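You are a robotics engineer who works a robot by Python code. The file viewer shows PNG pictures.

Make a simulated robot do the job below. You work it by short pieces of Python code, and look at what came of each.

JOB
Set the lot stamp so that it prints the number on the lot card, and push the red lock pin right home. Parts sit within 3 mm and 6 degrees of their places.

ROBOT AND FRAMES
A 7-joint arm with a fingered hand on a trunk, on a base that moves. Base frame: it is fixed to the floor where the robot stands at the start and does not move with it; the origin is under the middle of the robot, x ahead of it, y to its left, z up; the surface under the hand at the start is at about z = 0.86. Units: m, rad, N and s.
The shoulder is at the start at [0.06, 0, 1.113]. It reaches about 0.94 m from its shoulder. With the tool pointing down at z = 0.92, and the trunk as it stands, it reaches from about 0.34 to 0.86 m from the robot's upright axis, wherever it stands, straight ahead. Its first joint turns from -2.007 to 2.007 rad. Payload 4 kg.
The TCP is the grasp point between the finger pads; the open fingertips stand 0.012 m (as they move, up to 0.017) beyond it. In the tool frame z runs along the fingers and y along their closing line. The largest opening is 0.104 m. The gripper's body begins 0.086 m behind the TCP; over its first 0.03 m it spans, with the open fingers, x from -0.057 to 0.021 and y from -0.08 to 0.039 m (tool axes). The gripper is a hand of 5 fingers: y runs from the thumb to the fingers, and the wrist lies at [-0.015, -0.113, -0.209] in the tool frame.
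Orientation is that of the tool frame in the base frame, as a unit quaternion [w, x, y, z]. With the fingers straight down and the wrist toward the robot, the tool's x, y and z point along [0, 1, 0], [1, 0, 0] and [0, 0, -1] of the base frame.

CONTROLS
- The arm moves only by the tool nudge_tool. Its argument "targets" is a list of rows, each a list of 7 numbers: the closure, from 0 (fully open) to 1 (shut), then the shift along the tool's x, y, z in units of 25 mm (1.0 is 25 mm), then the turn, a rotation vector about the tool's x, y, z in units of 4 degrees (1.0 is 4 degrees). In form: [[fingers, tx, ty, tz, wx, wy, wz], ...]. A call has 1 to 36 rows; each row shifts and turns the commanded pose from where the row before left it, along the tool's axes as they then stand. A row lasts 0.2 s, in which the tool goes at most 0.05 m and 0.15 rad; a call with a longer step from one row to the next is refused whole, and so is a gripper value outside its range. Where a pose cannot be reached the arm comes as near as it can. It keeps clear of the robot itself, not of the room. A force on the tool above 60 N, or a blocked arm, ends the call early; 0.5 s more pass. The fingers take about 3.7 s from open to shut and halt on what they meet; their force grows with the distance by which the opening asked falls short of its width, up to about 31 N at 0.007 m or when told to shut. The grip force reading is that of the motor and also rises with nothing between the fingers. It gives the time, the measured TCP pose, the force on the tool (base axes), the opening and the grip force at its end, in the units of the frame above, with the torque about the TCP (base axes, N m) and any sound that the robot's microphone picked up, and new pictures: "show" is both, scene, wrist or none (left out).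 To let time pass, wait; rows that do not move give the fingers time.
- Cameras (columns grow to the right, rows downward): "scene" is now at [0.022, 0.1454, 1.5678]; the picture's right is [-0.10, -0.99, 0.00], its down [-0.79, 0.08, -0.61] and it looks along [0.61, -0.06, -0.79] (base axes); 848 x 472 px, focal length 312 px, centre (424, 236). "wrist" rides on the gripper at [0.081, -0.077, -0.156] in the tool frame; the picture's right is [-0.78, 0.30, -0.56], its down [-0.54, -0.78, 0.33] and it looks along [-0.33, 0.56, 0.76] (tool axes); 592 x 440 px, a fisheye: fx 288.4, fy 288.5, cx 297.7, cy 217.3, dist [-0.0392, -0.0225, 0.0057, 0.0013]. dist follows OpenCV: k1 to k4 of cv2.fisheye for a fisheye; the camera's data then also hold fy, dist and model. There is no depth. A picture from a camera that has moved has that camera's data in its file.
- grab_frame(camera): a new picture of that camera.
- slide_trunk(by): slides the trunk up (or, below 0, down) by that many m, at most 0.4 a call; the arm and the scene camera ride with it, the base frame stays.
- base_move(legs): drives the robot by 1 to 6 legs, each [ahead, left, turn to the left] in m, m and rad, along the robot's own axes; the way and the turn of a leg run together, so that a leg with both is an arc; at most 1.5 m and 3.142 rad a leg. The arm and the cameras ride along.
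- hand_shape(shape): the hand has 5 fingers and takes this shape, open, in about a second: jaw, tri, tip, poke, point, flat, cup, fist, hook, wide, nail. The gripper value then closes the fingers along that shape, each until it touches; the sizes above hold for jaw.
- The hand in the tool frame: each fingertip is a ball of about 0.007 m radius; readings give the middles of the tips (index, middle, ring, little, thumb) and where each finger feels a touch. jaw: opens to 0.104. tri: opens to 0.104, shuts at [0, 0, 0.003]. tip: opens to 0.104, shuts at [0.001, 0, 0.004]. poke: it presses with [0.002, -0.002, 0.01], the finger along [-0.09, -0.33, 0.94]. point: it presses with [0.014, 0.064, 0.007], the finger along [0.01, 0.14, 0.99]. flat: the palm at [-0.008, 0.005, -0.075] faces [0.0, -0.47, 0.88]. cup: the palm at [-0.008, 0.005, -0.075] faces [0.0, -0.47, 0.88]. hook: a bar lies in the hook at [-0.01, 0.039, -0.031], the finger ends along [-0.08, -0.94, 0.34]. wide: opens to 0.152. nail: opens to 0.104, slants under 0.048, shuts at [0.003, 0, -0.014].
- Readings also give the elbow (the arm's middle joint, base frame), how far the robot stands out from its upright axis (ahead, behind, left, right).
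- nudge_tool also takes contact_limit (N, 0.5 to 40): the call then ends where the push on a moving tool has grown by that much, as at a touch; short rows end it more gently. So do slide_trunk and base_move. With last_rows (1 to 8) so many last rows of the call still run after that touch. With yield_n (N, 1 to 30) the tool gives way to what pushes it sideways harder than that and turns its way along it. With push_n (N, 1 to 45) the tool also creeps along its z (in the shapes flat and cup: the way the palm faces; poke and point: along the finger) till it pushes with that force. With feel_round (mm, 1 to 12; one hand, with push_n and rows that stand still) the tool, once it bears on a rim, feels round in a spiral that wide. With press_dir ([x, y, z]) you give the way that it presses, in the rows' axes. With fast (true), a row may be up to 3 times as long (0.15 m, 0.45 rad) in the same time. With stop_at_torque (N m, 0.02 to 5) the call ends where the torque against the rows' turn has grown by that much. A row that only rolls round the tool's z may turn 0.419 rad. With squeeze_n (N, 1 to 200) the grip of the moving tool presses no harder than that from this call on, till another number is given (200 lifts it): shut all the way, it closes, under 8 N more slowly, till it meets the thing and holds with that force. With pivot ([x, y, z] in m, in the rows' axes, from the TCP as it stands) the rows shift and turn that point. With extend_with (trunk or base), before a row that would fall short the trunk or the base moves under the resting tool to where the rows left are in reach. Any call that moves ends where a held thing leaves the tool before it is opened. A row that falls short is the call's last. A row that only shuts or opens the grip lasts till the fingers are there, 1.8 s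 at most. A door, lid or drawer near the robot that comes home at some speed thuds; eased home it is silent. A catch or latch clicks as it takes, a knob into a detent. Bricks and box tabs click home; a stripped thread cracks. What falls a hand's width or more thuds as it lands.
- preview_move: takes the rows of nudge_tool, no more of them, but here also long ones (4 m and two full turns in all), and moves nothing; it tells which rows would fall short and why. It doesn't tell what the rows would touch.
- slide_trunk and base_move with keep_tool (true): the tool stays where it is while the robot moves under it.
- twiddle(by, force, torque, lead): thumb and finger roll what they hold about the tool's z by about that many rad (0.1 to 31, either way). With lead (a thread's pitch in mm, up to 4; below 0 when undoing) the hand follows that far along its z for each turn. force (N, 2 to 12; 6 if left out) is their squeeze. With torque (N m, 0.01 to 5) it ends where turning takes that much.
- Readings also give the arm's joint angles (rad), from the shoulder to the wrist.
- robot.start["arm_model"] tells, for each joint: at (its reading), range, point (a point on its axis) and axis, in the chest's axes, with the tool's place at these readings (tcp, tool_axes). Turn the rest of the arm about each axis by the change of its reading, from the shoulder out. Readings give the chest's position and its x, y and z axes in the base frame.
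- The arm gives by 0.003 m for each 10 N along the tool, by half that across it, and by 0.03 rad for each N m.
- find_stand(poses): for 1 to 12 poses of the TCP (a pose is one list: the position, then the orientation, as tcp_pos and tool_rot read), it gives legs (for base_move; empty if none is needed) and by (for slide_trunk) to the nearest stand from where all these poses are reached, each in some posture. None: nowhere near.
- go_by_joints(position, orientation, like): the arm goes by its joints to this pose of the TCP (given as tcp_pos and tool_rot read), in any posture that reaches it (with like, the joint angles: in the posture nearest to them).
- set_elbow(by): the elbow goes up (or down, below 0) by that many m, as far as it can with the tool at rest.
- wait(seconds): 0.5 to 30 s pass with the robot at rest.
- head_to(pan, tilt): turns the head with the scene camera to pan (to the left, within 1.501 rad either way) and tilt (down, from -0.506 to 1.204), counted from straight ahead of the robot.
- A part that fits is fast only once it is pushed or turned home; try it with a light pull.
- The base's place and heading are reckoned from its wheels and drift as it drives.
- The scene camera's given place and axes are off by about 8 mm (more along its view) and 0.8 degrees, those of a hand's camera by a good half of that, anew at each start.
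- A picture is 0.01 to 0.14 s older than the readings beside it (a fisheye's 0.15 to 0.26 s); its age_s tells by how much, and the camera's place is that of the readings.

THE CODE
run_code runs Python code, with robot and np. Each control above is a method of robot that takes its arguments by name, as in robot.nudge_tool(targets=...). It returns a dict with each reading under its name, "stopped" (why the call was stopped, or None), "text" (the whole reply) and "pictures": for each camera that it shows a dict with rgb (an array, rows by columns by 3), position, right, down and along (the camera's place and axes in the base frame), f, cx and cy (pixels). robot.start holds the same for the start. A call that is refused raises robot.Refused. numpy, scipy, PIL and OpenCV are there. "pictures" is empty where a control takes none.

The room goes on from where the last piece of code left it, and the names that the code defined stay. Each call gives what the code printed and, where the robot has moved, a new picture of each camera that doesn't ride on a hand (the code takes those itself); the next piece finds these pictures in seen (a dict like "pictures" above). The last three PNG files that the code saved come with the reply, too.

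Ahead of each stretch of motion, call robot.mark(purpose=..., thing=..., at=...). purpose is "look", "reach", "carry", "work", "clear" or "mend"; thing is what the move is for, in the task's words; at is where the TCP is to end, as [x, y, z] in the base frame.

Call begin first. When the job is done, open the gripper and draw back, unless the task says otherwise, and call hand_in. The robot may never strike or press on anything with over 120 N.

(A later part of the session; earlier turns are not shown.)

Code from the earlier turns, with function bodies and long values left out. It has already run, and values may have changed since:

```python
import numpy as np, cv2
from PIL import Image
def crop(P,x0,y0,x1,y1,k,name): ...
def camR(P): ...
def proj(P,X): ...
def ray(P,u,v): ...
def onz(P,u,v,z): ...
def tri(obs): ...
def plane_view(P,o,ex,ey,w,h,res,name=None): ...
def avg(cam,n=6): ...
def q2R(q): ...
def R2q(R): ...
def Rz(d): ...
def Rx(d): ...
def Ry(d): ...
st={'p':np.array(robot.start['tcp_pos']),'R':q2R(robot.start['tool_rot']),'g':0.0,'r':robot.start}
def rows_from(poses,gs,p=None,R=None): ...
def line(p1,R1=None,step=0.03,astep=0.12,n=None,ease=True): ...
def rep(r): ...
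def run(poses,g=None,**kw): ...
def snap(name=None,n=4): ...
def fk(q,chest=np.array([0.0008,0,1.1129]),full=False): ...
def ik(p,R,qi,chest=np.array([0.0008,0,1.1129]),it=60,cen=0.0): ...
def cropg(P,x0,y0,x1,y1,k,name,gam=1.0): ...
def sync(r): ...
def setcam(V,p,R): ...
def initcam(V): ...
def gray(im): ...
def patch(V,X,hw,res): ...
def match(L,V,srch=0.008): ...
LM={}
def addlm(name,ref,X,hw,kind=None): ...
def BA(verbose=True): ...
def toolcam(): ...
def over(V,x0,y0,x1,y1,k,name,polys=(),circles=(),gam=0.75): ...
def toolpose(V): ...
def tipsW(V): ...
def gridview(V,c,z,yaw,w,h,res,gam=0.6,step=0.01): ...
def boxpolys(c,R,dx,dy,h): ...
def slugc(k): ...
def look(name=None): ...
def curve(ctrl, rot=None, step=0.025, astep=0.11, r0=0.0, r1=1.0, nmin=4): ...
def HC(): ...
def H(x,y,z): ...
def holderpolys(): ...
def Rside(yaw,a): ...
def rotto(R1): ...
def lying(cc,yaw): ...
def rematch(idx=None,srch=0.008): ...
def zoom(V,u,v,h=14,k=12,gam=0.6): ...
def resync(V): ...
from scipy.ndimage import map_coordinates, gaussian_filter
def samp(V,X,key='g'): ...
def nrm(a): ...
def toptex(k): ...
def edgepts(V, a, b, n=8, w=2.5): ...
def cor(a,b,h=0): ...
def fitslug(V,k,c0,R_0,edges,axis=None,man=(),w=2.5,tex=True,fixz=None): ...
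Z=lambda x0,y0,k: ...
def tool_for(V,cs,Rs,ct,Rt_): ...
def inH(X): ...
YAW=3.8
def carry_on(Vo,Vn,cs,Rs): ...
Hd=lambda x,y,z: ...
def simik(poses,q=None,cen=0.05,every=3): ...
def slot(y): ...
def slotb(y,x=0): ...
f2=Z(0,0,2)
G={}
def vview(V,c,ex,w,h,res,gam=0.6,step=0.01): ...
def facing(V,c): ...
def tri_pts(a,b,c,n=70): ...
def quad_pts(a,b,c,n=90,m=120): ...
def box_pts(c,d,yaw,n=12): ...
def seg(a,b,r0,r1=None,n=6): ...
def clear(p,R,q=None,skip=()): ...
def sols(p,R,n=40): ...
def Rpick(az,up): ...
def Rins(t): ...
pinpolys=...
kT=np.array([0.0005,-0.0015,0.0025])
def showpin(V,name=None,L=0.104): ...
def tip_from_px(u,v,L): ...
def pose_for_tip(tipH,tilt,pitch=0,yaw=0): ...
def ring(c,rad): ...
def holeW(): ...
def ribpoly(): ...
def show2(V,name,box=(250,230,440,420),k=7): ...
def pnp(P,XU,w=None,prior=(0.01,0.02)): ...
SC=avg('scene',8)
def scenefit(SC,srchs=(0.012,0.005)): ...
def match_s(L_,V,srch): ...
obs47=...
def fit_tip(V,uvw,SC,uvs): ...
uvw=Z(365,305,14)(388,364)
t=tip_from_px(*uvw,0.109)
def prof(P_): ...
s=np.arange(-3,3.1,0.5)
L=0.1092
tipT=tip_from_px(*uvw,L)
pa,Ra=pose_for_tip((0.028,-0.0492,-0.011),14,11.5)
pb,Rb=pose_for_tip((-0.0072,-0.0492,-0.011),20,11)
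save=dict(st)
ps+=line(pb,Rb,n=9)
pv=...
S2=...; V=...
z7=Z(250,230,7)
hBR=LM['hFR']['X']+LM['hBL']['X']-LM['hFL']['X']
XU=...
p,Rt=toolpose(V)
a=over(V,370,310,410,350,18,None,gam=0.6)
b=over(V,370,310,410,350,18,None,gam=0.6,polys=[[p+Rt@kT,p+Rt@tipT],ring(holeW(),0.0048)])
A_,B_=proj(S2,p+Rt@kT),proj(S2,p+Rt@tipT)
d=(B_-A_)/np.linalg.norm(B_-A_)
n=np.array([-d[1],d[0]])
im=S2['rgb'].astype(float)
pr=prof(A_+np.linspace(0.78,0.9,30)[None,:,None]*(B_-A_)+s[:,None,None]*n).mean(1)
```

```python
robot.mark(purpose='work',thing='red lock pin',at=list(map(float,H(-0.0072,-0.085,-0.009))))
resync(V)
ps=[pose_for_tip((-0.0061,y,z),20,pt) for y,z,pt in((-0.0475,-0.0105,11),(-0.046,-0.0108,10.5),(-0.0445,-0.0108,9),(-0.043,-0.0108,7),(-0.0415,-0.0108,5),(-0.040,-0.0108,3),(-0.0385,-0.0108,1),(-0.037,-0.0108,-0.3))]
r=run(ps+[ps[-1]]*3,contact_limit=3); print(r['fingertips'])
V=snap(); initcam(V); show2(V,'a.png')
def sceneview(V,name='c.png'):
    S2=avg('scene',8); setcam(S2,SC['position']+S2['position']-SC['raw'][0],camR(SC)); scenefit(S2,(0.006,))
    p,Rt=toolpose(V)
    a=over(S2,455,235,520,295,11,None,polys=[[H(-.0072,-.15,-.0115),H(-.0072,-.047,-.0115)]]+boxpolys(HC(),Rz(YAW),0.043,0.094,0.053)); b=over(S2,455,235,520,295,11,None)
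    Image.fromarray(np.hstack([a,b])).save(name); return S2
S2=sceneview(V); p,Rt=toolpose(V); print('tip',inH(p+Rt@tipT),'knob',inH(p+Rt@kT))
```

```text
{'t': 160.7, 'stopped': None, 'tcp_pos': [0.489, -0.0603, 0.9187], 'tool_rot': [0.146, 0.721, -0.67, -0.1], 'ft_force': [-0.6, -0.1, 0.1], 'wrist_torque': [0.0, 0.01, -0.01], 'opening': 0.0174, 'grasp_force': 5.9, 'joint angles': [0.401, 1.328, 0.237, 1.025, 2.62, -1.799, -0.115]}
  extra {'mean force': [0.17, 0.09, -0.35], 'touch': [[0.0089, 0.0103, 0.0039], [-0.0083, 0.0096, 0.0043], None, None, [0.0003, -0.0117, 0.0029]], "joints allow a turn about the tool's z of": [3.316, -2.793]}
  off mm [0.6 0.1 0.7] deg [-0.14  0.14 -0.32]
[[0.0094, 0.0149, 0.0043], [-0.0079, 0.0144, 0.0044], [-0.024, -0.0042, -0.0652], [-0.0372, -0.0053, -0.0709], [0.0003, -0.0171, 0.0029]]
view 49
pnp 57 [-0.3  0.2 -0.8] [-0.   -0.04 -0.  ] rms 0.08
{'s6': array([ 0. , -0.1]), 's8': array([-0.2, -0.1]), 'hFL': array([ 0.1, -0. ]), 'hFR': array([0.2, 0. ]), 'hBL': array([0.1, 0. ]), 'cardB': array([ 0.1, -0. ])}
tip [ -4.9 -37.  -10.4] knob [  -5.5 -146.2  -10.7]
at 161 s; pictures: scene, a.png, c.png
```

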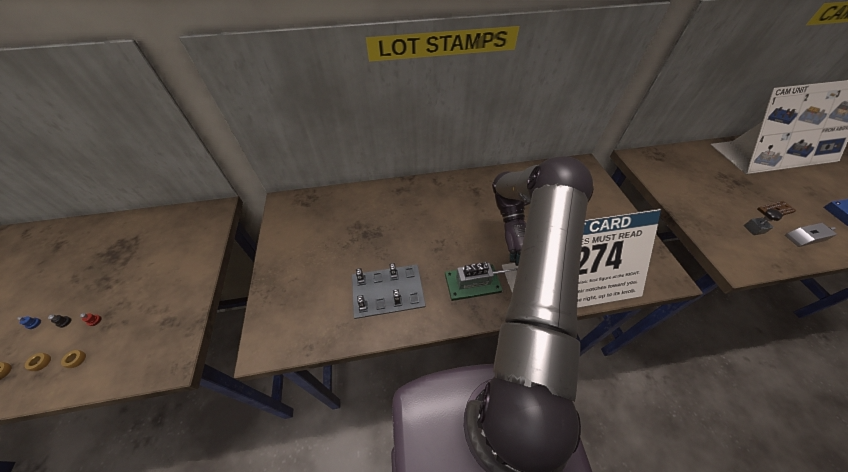

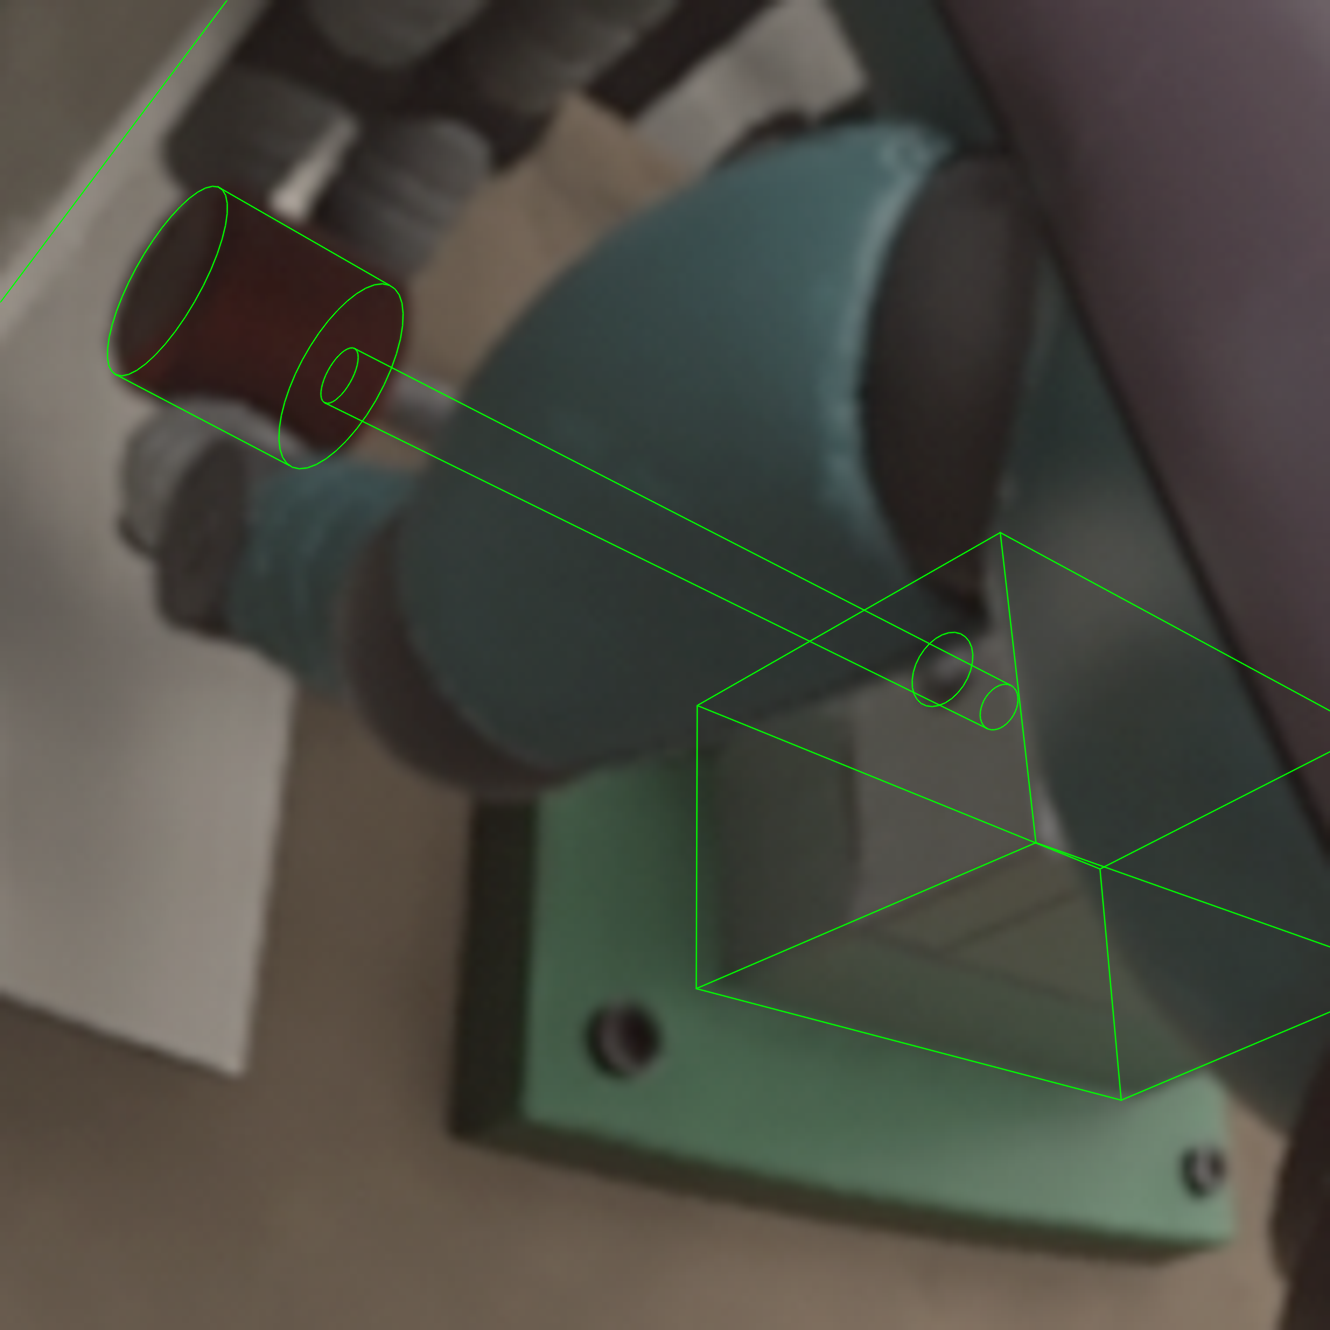

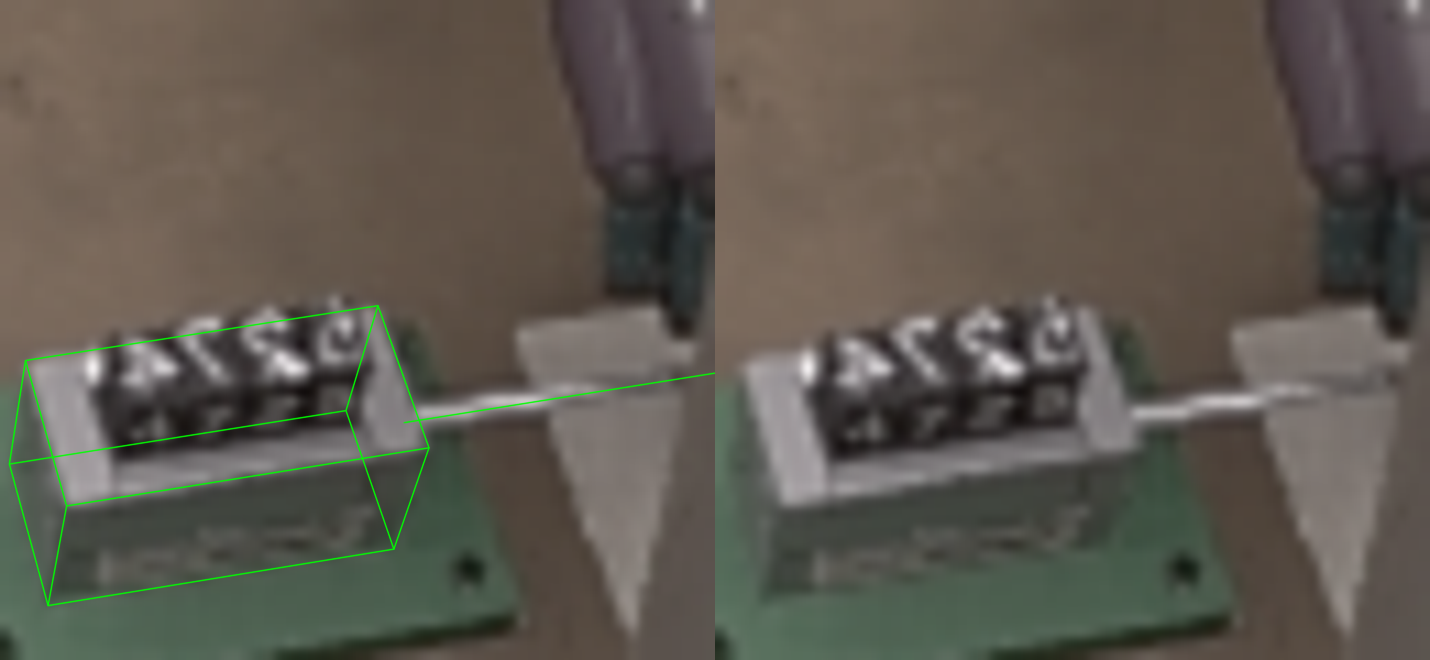

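```python
p=st['p']; Rr=st['R']
ps=[(p+Hd(-0.0008*min(1,i/2),0.003*i,-0.0003*min(1,i/2)),Rr) for i in range(1,19)]
r=run(ps+[ps[-1]]*3,contact_limit=4); print(r['fingertips'])
V=snap('b.png'); initcam(V); show2(V,'a.png')
S2=sceneview(V); p,Rt=toolpose(V); print('tip',inH(p+Rt@tipT),'knob',inH(p+Rt@kT))
```

```text
{'t': 165.3, 'stopped': None, 'tcp_pos': [0.4842, -0.0061, 0.9188], 'tool_rot': [0.146, 0.721, -0.669, -0.1], 'ft_force': [0.6, 0.0, -0.6], 'wrist_torque': [-0.02, 0.0, -0.04], 'opening': 0.0174, 'grasp_force': 6.9, 'joint angles': [0.335, 1.292, 0.26, 1.117, 2.684, -1.766, -0.017]}
  extra {'mean force': [0.02, 0.08, -0.17], 'touch': [[0.0086, 0.0104, 0.0044], [-0.0082, 0.0099, 0.0037], None, None, [-0.0004, -0.0119, 0.0028]], "joints allow a turn about the tool's z of": [3.142, -2.967]}
  off mm [0.2 0.4 1.1] deg [-0.13  0.16 -0.24]
[[0.0078, 0.0145, 0.0046], [-0.0079, 0.0144, 0.0044], [-0.024, -0.0042, -0.0652], [-0.0372, -0.0053, -0.0709], [0.0003, -0.0171, 0.0029]]
view 50
pnp 50 [-0.4  0.1 -0.5] [-0.   -0.04 -0.  ] rms 0.08
{'s6': array([ 0. , -0.1]), 's8': array([-0.2, -0.1]), 'hFL': array([0.1, 0.1]), 'hFR': array([-0. ,  0.2]), 'hBL': array([0.1, 0.1])}
tip [ -6.3  17.4 -10.2] knob [ -6.7 -91.8 -10.6]
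at 165 s; pictures: scene, b.png, a.png, c.png
```

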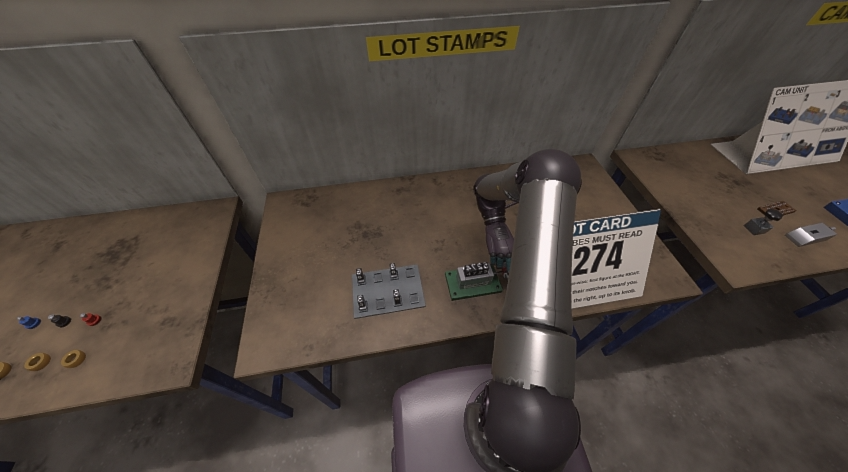

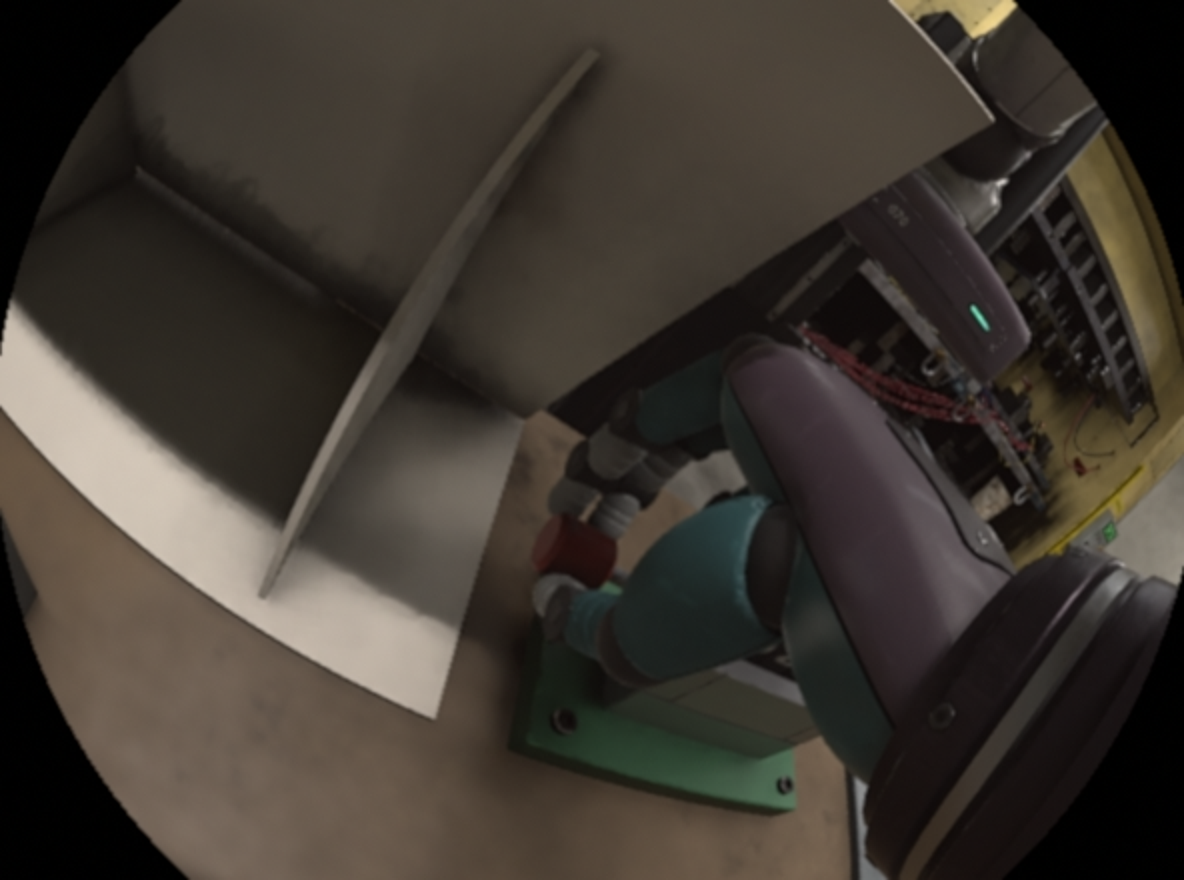

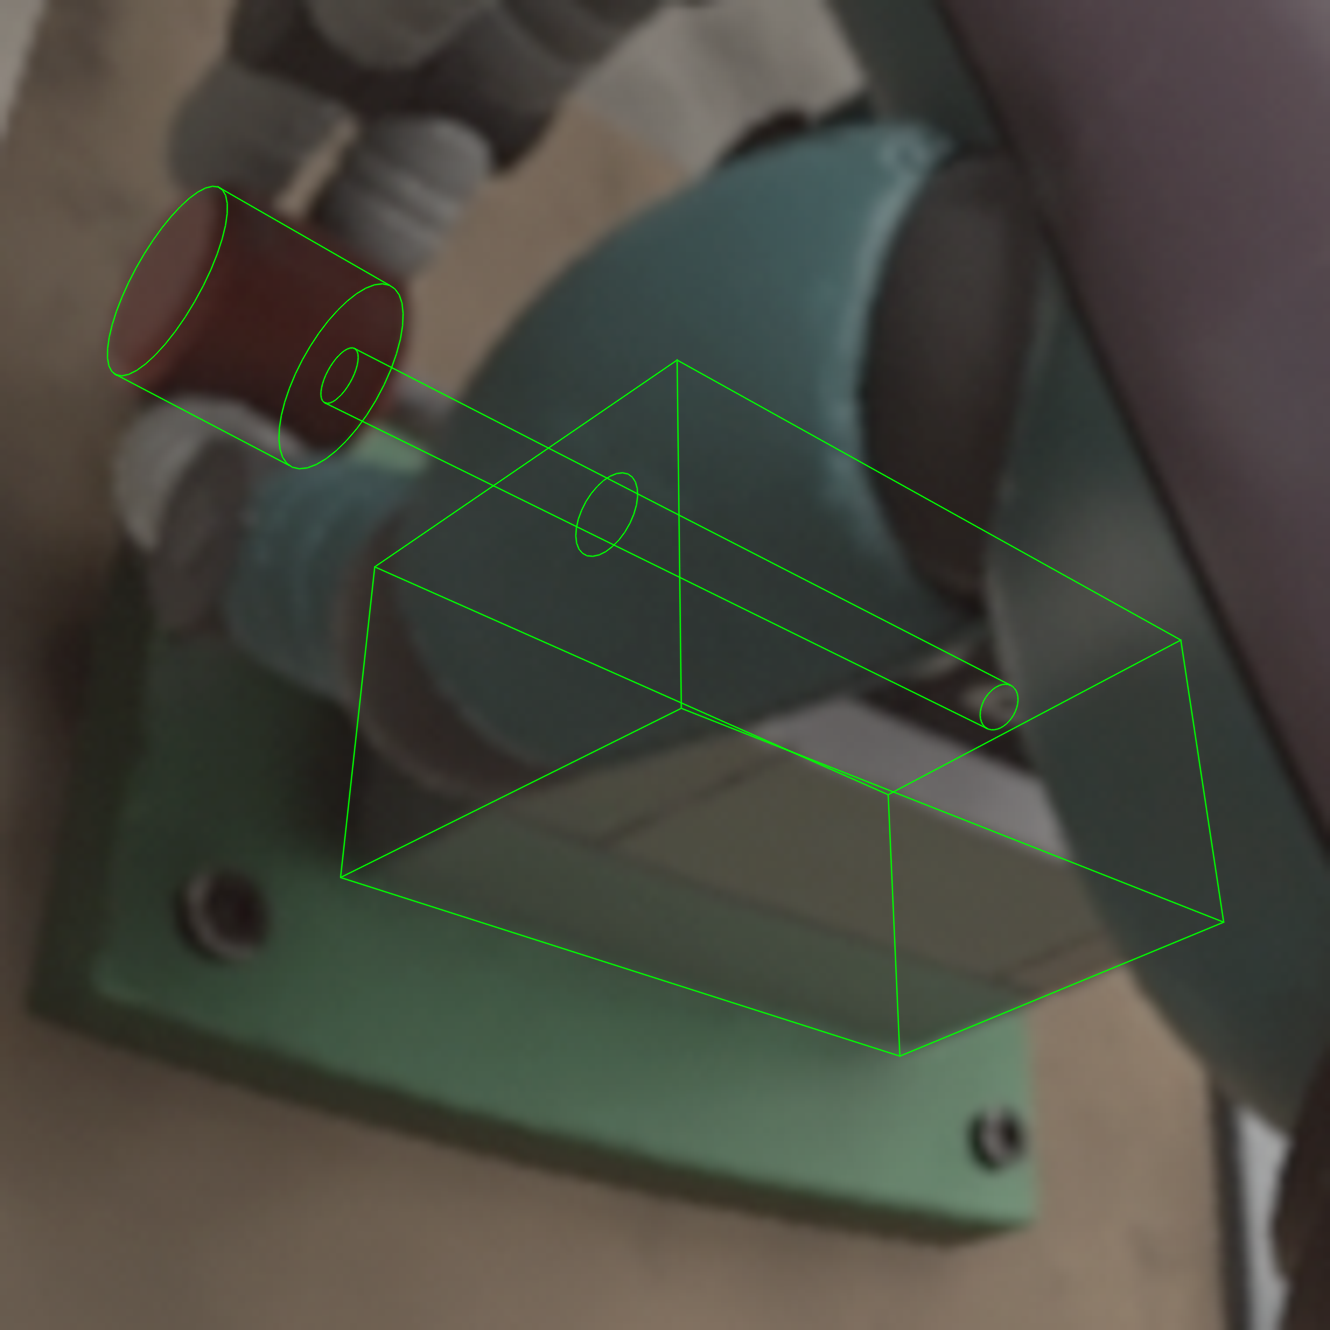

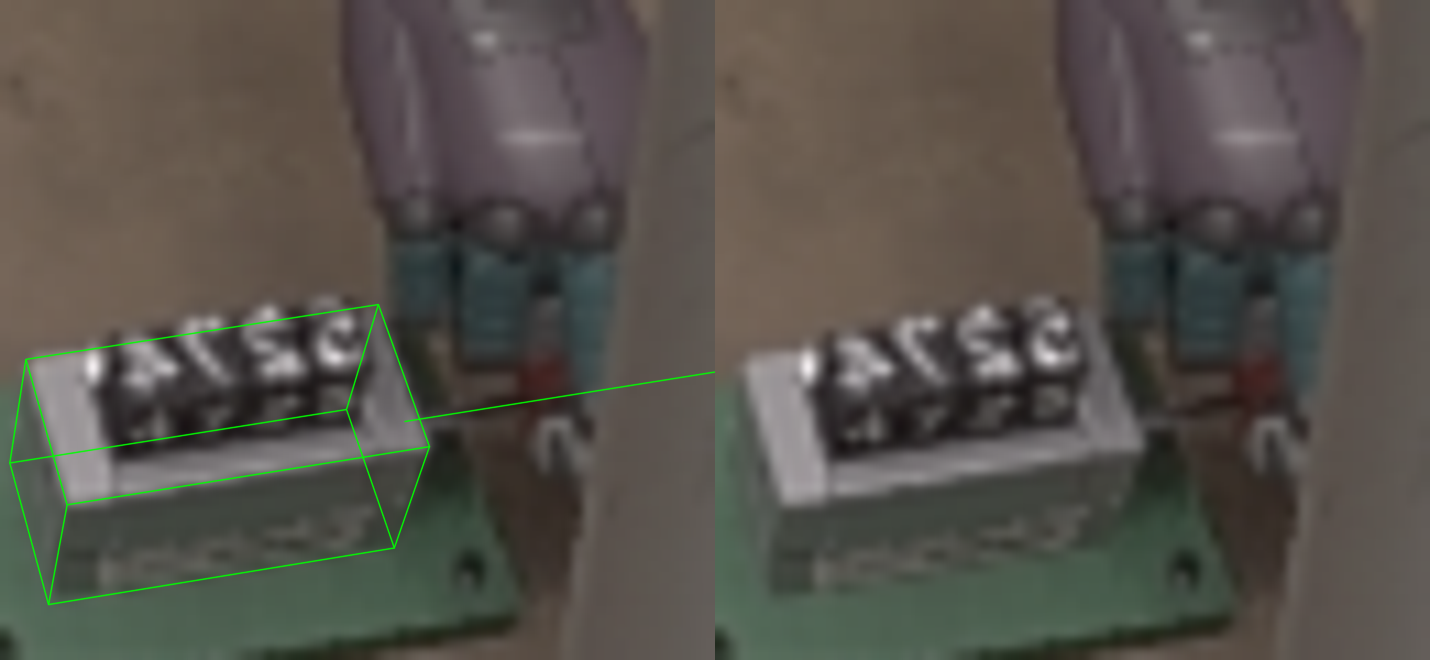

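```python
p=st['p']
ps=[(p+Hd(0,0.003*i,0),Rr) for i in range(1,8)]
r=run(ps+[ps[-1]]*3,contact_limit=3.5); print(r['text'])
V=snap(); initcam(V); show2(V,'a.png',box=(220,230,410,420))
S2=sceneview(V); p,Rt=toolpose(V); print('tip',inH(p+Rt@tipT),'knob',inH(p+Rt@kT))
```

```text
{'t': 167.5, 'stopped': None, 'tcp_pos': [0.4834, 0.0142, 0.9185], 'tool_rot': [0.146, 0.721, -0.67, -0.1], 'ft_force': [0.7, -0.1, 0.0], 'wrist_torque': [-0.01, 0.0, -0.04], 'opening': 0.0178, 'grasp_force': 5.9, 'joint angles': [0.346, 1.299, 0.339, 1.14, 2.656, -1.773, 0.052]}
  extra {'mean force': [0.4, 0.01, -0.11], 'touch': [[0.0089, 0.009, 0.0043], [-0.0097, 0.0103, 0.0033], None, None, [0.0007, -0.012, 0.0033]], "joints allow a turn about the tool's z of": [3.142, -2.967]}
  off mm [ 0.8 -0.2  0.8] deg [-0.14  0.14 -0.32]
t: 167.5
tcp_pos: [0.4834, 0.0142, 0.9185]
tool_rot: [0.146, 0.721, -0.67, -0.1]
ft_force: [0.7, -0.1, 0.0]
mean force: [0.4, 0.01, -0.11]
wrist_torque: [-0.01, 0.0, -0.04]
opening: 0.0178
grasp_force: 5.9
shape: tri
fingertips: [[0.0089, 0.014, 0.0045], [-0.0079, 0.0144, 0.0044], [-0.024, -0.0042, -0.0652], [-0.0372, -0.0053, -0.0709], [-0.0001, -0.0187, 0.0027]]
touch: [[0.0089, 0.009, 0.0043], [-0.0097, 0.0103, 0.0033], -, -, [0.0007, -0.012, 0.0033]]
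joint angles: [0.346, 1.299, 0.339, 1.14, 2.656, -1.773, 0.052]
elbow: [0.4119, 0.0281, 1.3272]
joints allow a turn about the tool's z of: [3.142, -2.967]
trunk travel left (down, up): [-0.811, 0.179]
robot x, y, heading: [0.0324, 0.1392, 0.004]
stands out: [0.681, 0.276, 0.276, 0.276]
chest position: [0.0381, 0.1403, 1.2319]
chest axes: [[1.0, 0.0018, -0.0021], [-0.0018, 1.0, -0.0001], [0.0021, 0.0001, 1.0]]
head pan, tilt: [-0.105, 0.909]
view 51
pnp 49 [-0.4  0.2 -0.7] [-0.01 -0.04 -0.01] rms 0.07
{'s6': array([ 0.1, -0. ]), 's8': array([-0.1, -0.1]), 'hFL': array([0.2, 0. ]), 'hBL': array([0.1, 0.1])}
tip [ -5.6  37.7 -10.6] knob [ -6.2 -71.5 -10.9]
at 168 s; pictures: scene, a.png, c.png
```

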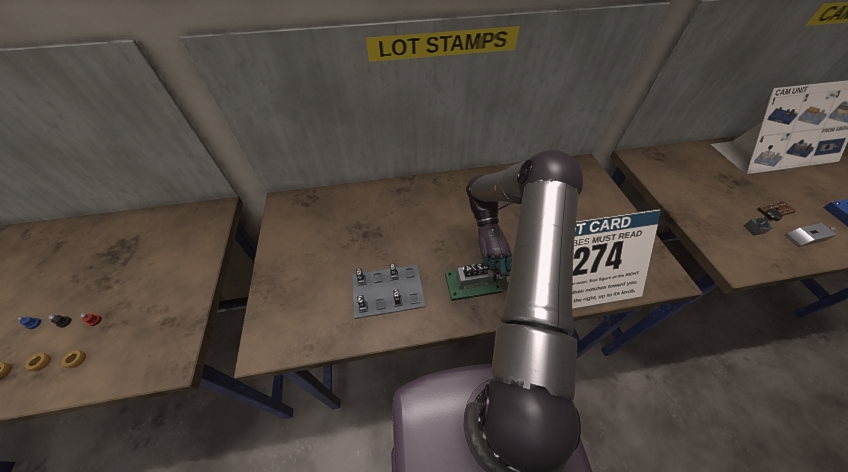

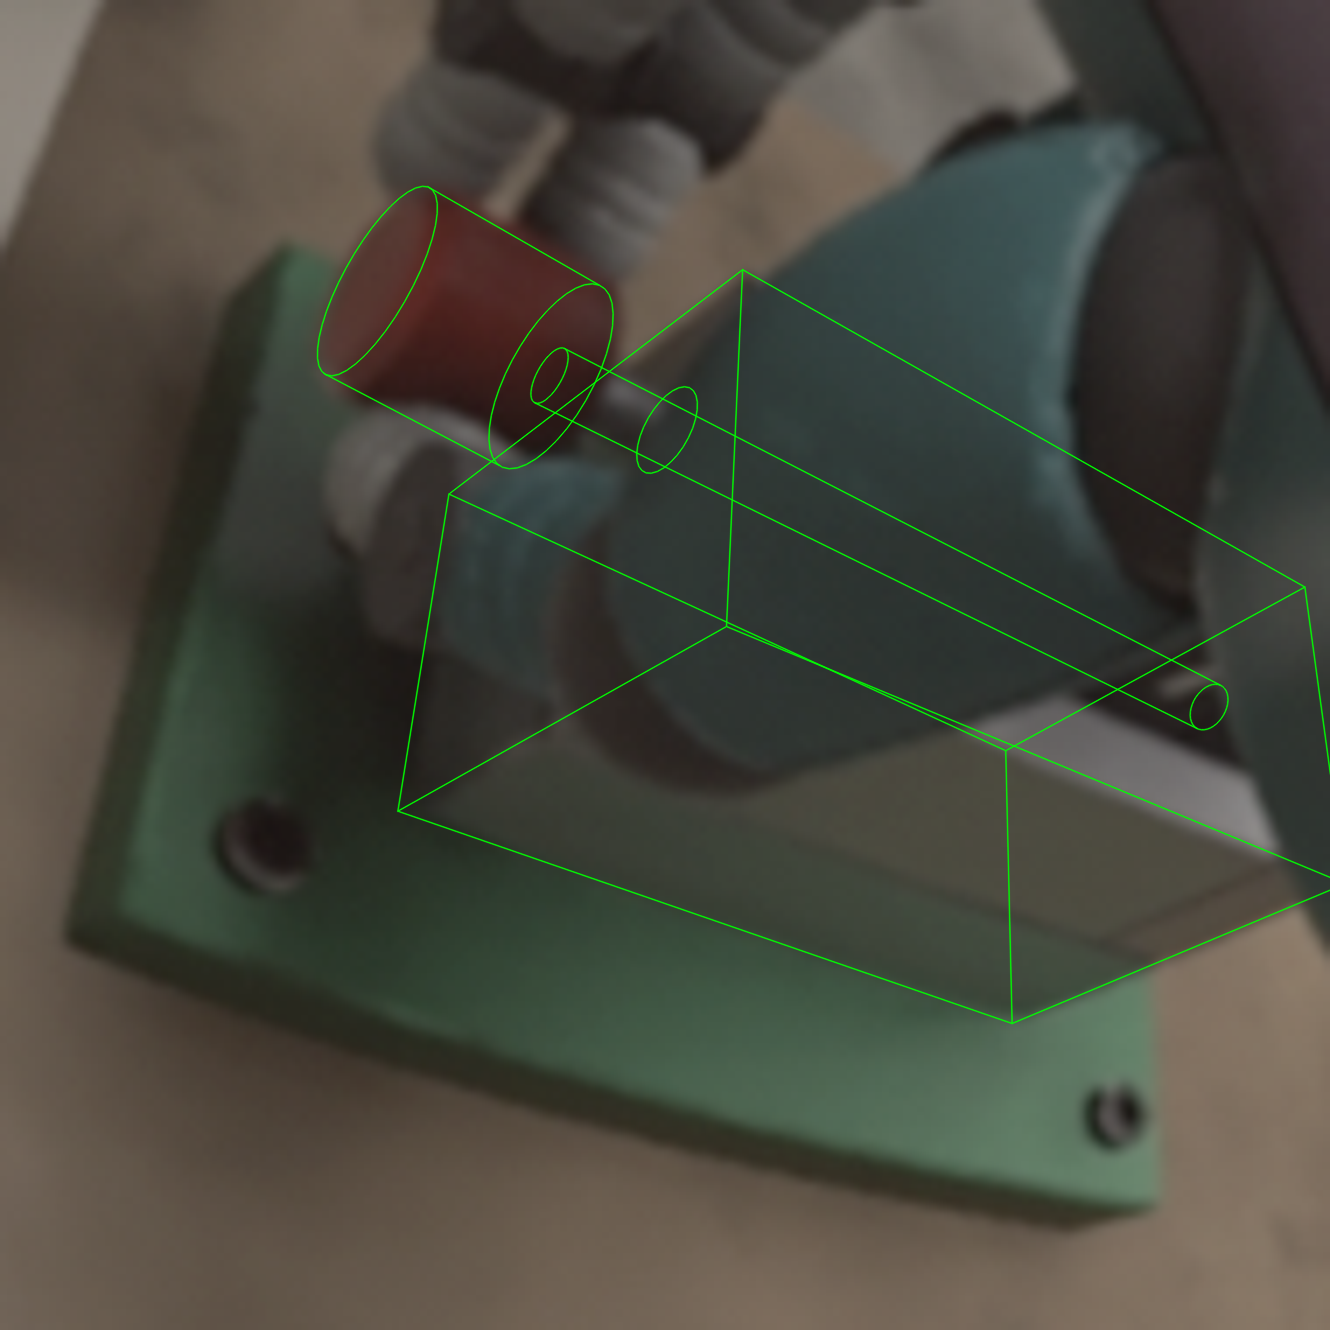

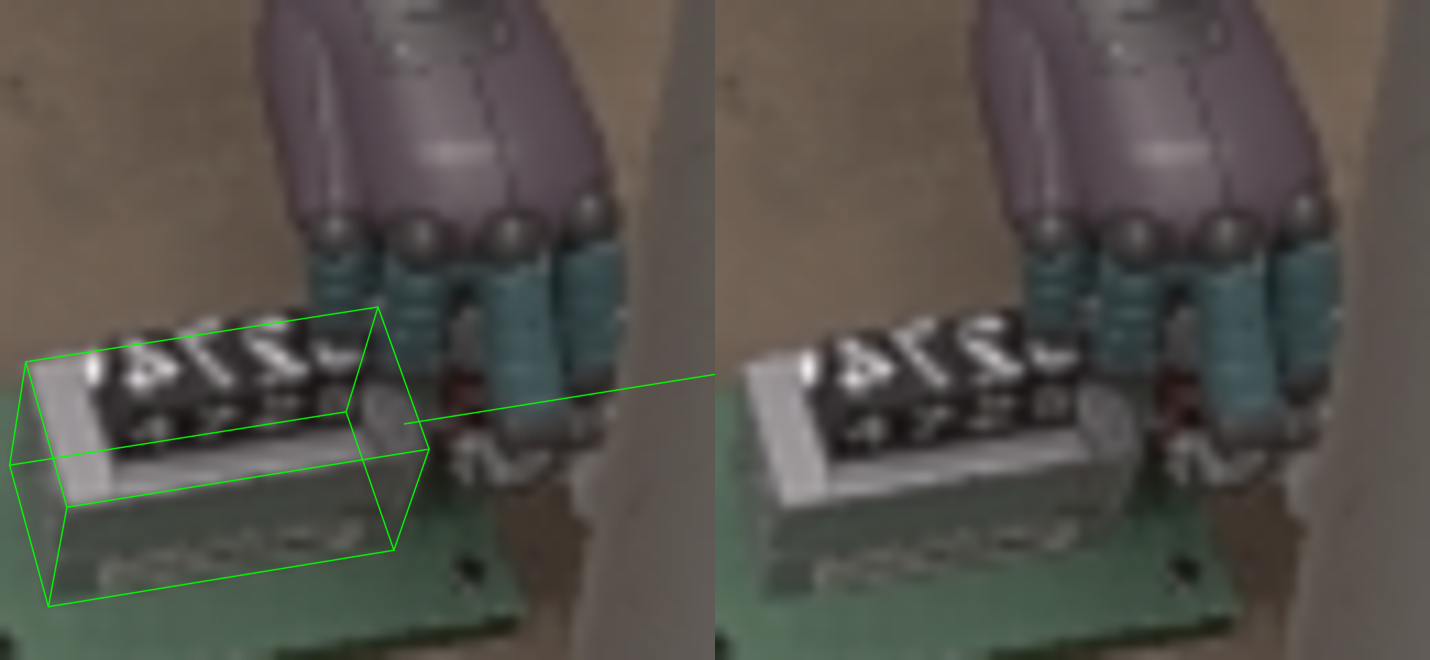

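```python
p0=st['p'].copy()
robot.mark(purpose='work',thing='red lock pin',at=list(map(float,p0+Hd(0.010,-0.011,-0.002))))
r=run([(p0,Rr)],g=0.69); print(r['fingertips'])
off=-Rr@np.array([0,0.012,0.0015])   # middle fingertip onto the pin's axis
ps=[(p0+Hd(0,-y,0.001),Rr) for y in(0.003,0.009,0.017,0.025,0.030)]+[(p0+Hd(0,-0.032,0.0005)+off*t,Rr) for t in(0.15,0.45,0.75,1,1,1)]
r=run(ps,g=[0.69]*5+[0.92]*6); print(r['fingertips'])
V=snap(); initcam(V)
def show3(V,ky,name='a.png',box=(220,210,410,400)):
    over(V,*box,7,name,polys=pinpolys(H(-0.0072,ky,-0.012),Hd(0,1,0),L)[:4]+boxpolys(HC(),Rz(YAW),0.043,0.094,0.053),circles=[(t,0.007) for t in tipsW(V)[:2]],gam=0.6)
show3(V,-0.0715); print([inH(t) for t in tipsW(V)])
S2=sceneview(V)
```

```text
{'t': 169.0, 'stopped': None, 'tcp_pos': [0.4833, 0.0143, 0.9186], 'tool_rot': [0.146, 0.721, -0.669, -0.101], 'ft_force': [0.0, -0.8, 1.2], 'wrist_torque': [0.02, 0.0, -0.04], 'opening': 0.0321, 'grasp_force': 0.1, 'joint angles': [0.344, 1.299, 0.339, 1.14, 2.656, -1.773, 0.051]}
  extra {'mean force': [-0.03, -0.15, -0.01], "joints allow a turn about the tool's z of": [3.142, -2.967]}
  off mm [ 0.7 -0.1  0.9] deg [-0.05  0.24 -0.26]
[[0.0093, 0.0229, 0.0045], [-0.0076, 0.0243, 0.0046], [-0.025, -0.0063, -0.0559], [-0.0369, -0.0069, -0.0634], [-0.0001, -0.0239, 0.0027]]
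{'t': 171.8, 'stopped': None, 'tcp_pos': [0.4964, -0.0167, 0.9161], 'tool_rot': [0.146, 0.721, -0.67, -0.1], 'ft_force': [0.4, 0.0, -0.5], 'wrist_torque': [0.02, -0.04, 0.01], 'opening': 0.0102, 'grasp_force': 6.2, 'joint angles': [0.37, 1.339, 0.323, 1.038, 2.618, -1.819, -0.016]}
  extra {'mean force': [0.41, 0.03, -0.15], "joints allow a turn about the tool's z of": [3.142, -2.967]}
  off mm [-0.1 -0.1  0.6] deg [-0.14  0.14 -0.32]
[[0.008, 0.0098, 0.002], [-0.0088, 0.0104, 0.0028], [-0.0245, -0.0064, -0.0571], [-0.0349, -0.0089, -0.0634], [0.0, -0.0084, 0.0009]]
view 52
[array([  -5.6, -110.6,   -8.6]), array([ -6.7, -93.9, -10. ]), array([ 29.5, -75. ,  39.6]), array([ 33.8, -64.3,  44.1]), array([  11.8, -102.6,  -14.2])]
pnp 52 [-0.7  0.5 -0.7] [-0.03 -0.06 -0.01] rms 0.09
{'s6': array([ 0.1, -0. ]), 's8': array([-0.1, -0.1]), 'hFL': array([ 0.1, -0. ]), 'hFR': array([0.2, 0.1]), 'hBL': array([0., 0.])}
at 172 s; pictures: scene, a.png, c.png
```

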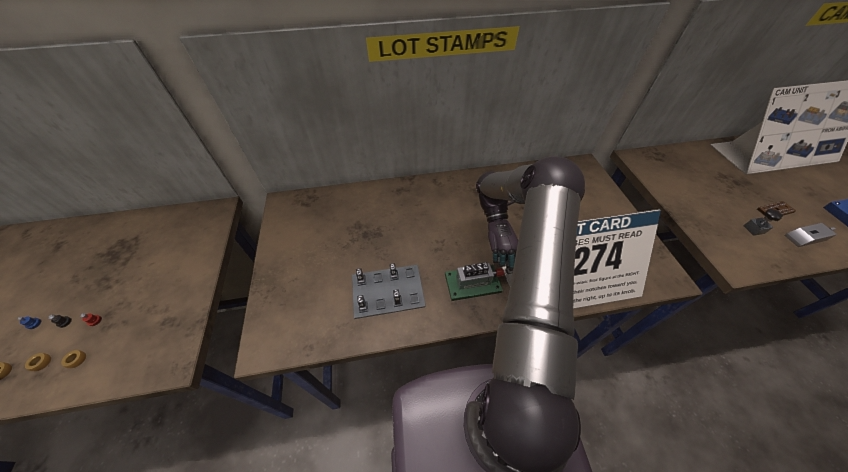

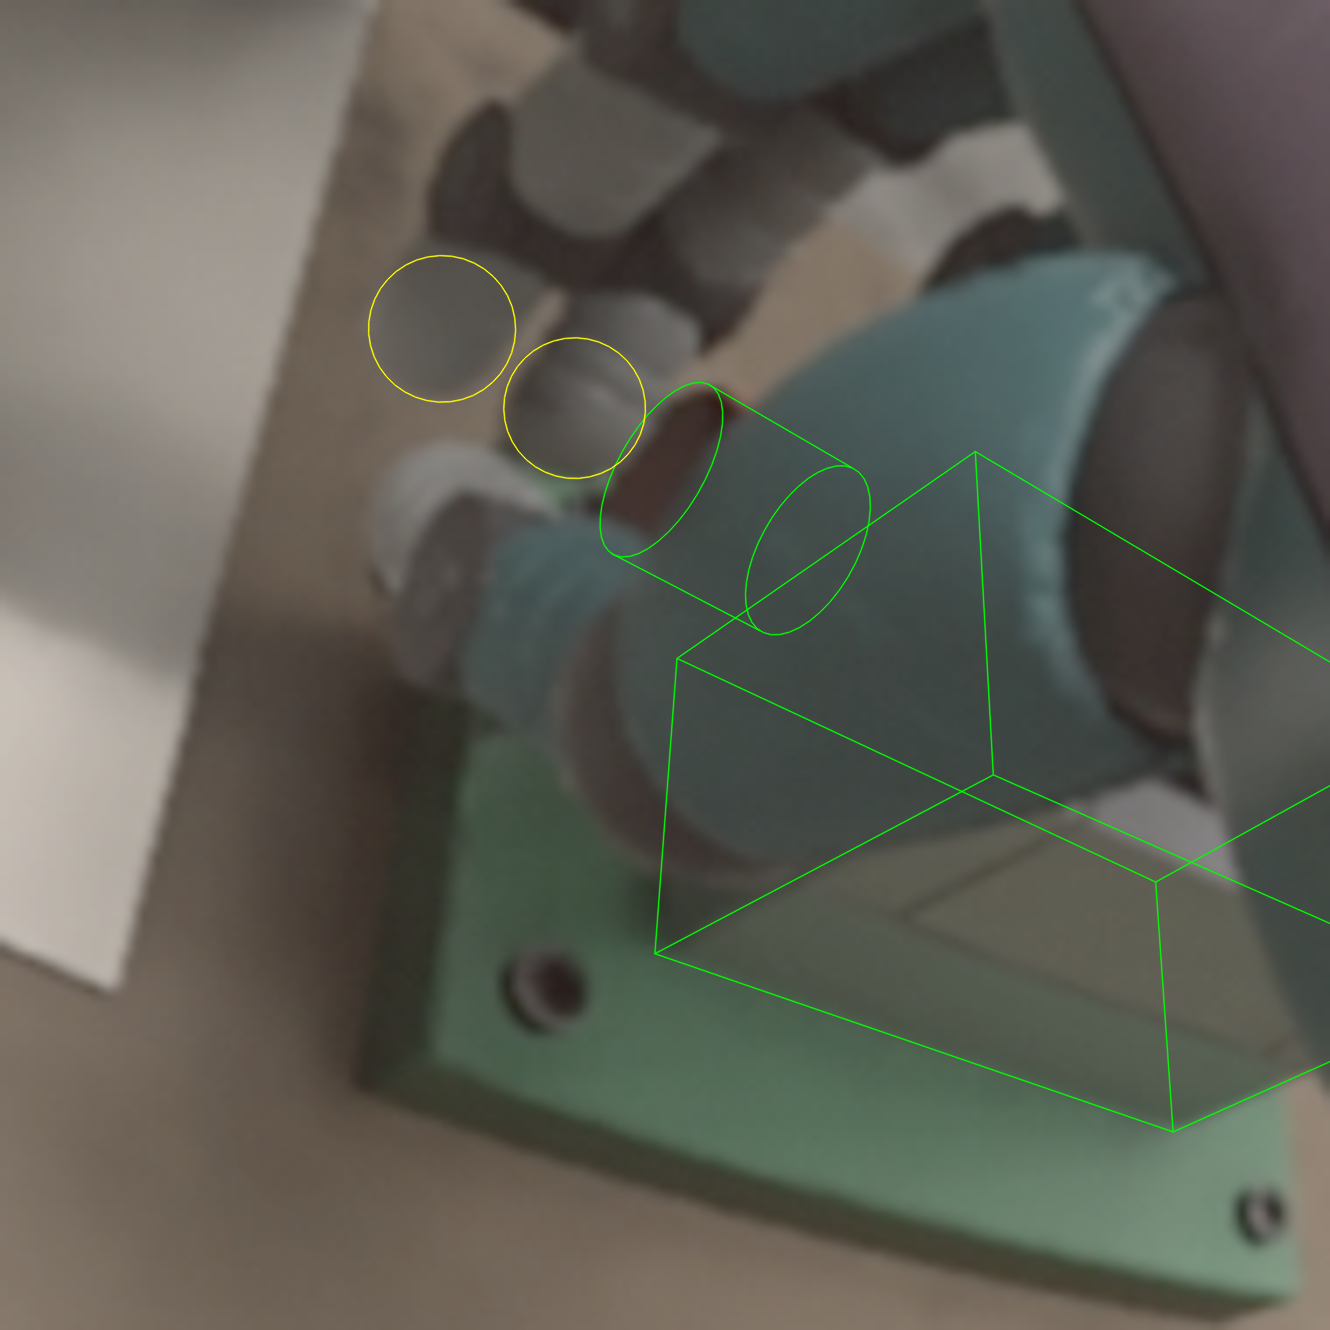

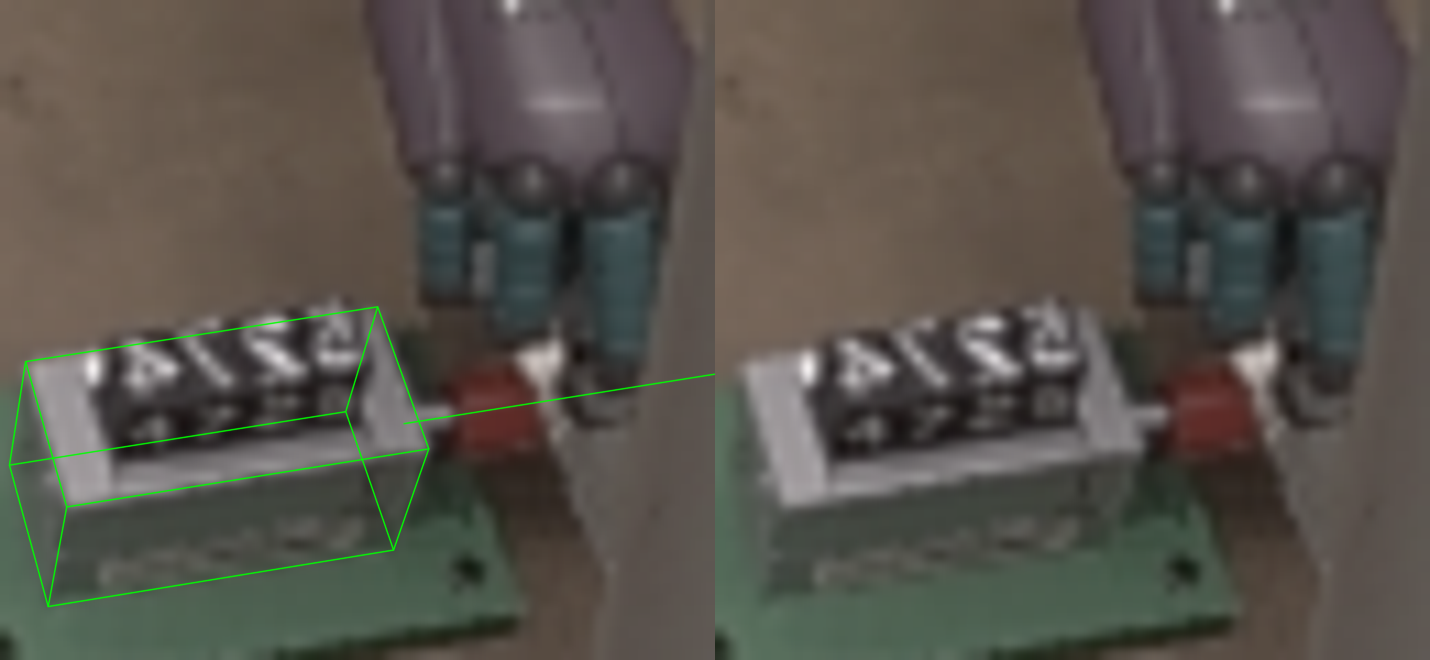

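```python
p0=st['p'].copy()
ps=[(p0+Hd(0,y,-0.0015),Rr) for y in(0.002,0.005,0.008,0.011,0.014,0.0165,0.0185,0.020,0.021,0.022,0.023,0.024)]
r=run(ps+[ps[-1]]*2,contact_limit=7); print(r['text'])
V=snap(); initcam(V); show3(V,-0.057); print([inH(t) for t in tipsW(V)])
S2=sceneview(V)
```

```text
{'t': 175.0, 'stopped': "stopped in row 13: the force on the tool changed by as much as was asked; the commanded pose now lies on the row's line, as far along as the tool got", 'tcp_pos': [0.4958, 0.0032, 0.9157], 'tool_rot': [0.147, 0.723, -0.668, -0.099], 'ft_force': [0.2, -3.6, -0.3], 'wrist_torque': [0.03, 0.01, 0.07], 'opening': 0.0075, 'grasp_force': 0.0, 'joint angles': [0.347, 1.335, 0.339, 1.061, 2.632, -1.808, 0.023]}
  extra {'touch': [None, [-0.0135, 0.016, 0.001], None, None, None], "joints allow a turn about the tool's z of": [3.142, -2.967], 'stopped in row 13': "the force on the tool changed by as much as was asked; the commanded pose now lies on the row's line, as far along as the tool got"}
  off mm [ 0.9 -4.1  1.7] deg [-0.24  0.15  0.02]
t: 175.0
tcp_pos: [0.4958, 0.0032, 0.9157]
tool_rot: [0.147, 0.723, -0.668, -0.099]
ft_force: [0.2, -3.6, -0.3]
wrist_torque: [0.03, 0.01, 0.07]
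opening: 0.0075
grasp_force: 0.0
shape: tri
fingertips: [[0.0077, 0.011, 0.0038], [-0.0092, 0.0118, 0.004], [-0.0237, -0.0065, -0.0553], [-0.0363, -0.0077, -0.0618], [0.0009, -0.0122, 0.0026]]
touch: [-, [-0.0135, 0.016, 0.001], -, -, -]
joint angles: [0.347, 1.335, 0.339, 1.061, 2.632, -1.808, 0.023]
elbow: [0.4161, 0.0261, 1.314]
joints allow a turn about the tool's z of: [3.142, -2.967]
trunk travel left (down, up): [-0.811, 0.179]
robot x, y, heading: [0.0324, 0.1392, 0.004]
stands out: [0.693, 0.276, 0.276, 0.276]
chest position: [0.0381, 0.1398, 1.232]
chest axes: [[1.0, 0.002, -0.0021], [-0.002, 1.0, 0.0004], [0.0021, -0.0004, 1.0]]
head pan, tilt: [-0.105, 0.909]
stopped in row 13: the force on the tool changed by as much as was asked; the commanded pose now lies on the row's line, as far along as the tool got
view 53
[array([ -6.5, -90.6, -10.2]), array([ -7.7, -73.7, -11. ]), array([ 29.5, -55.8,  37.5]), array([ 32.6, -42.8,  42.5]), array([ 15.5, -83.7, -17.5])]
pnp 51 [-0.3 -0.3 -0.6] [ 0.04 -0.03  0.01] rms 0.08
{'s6': array([0.1, 0. ]), 's8': array([-0.2, -0.1]), 's3': array([ 0.2, -0.1]), 'hFL': array([0.1, 0. ]), 'hFR': array([0.2, 0.1]), 'hBL': array([0.1, 0. ])}
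at 175 s; pictures: scene, a.png, c.png
```

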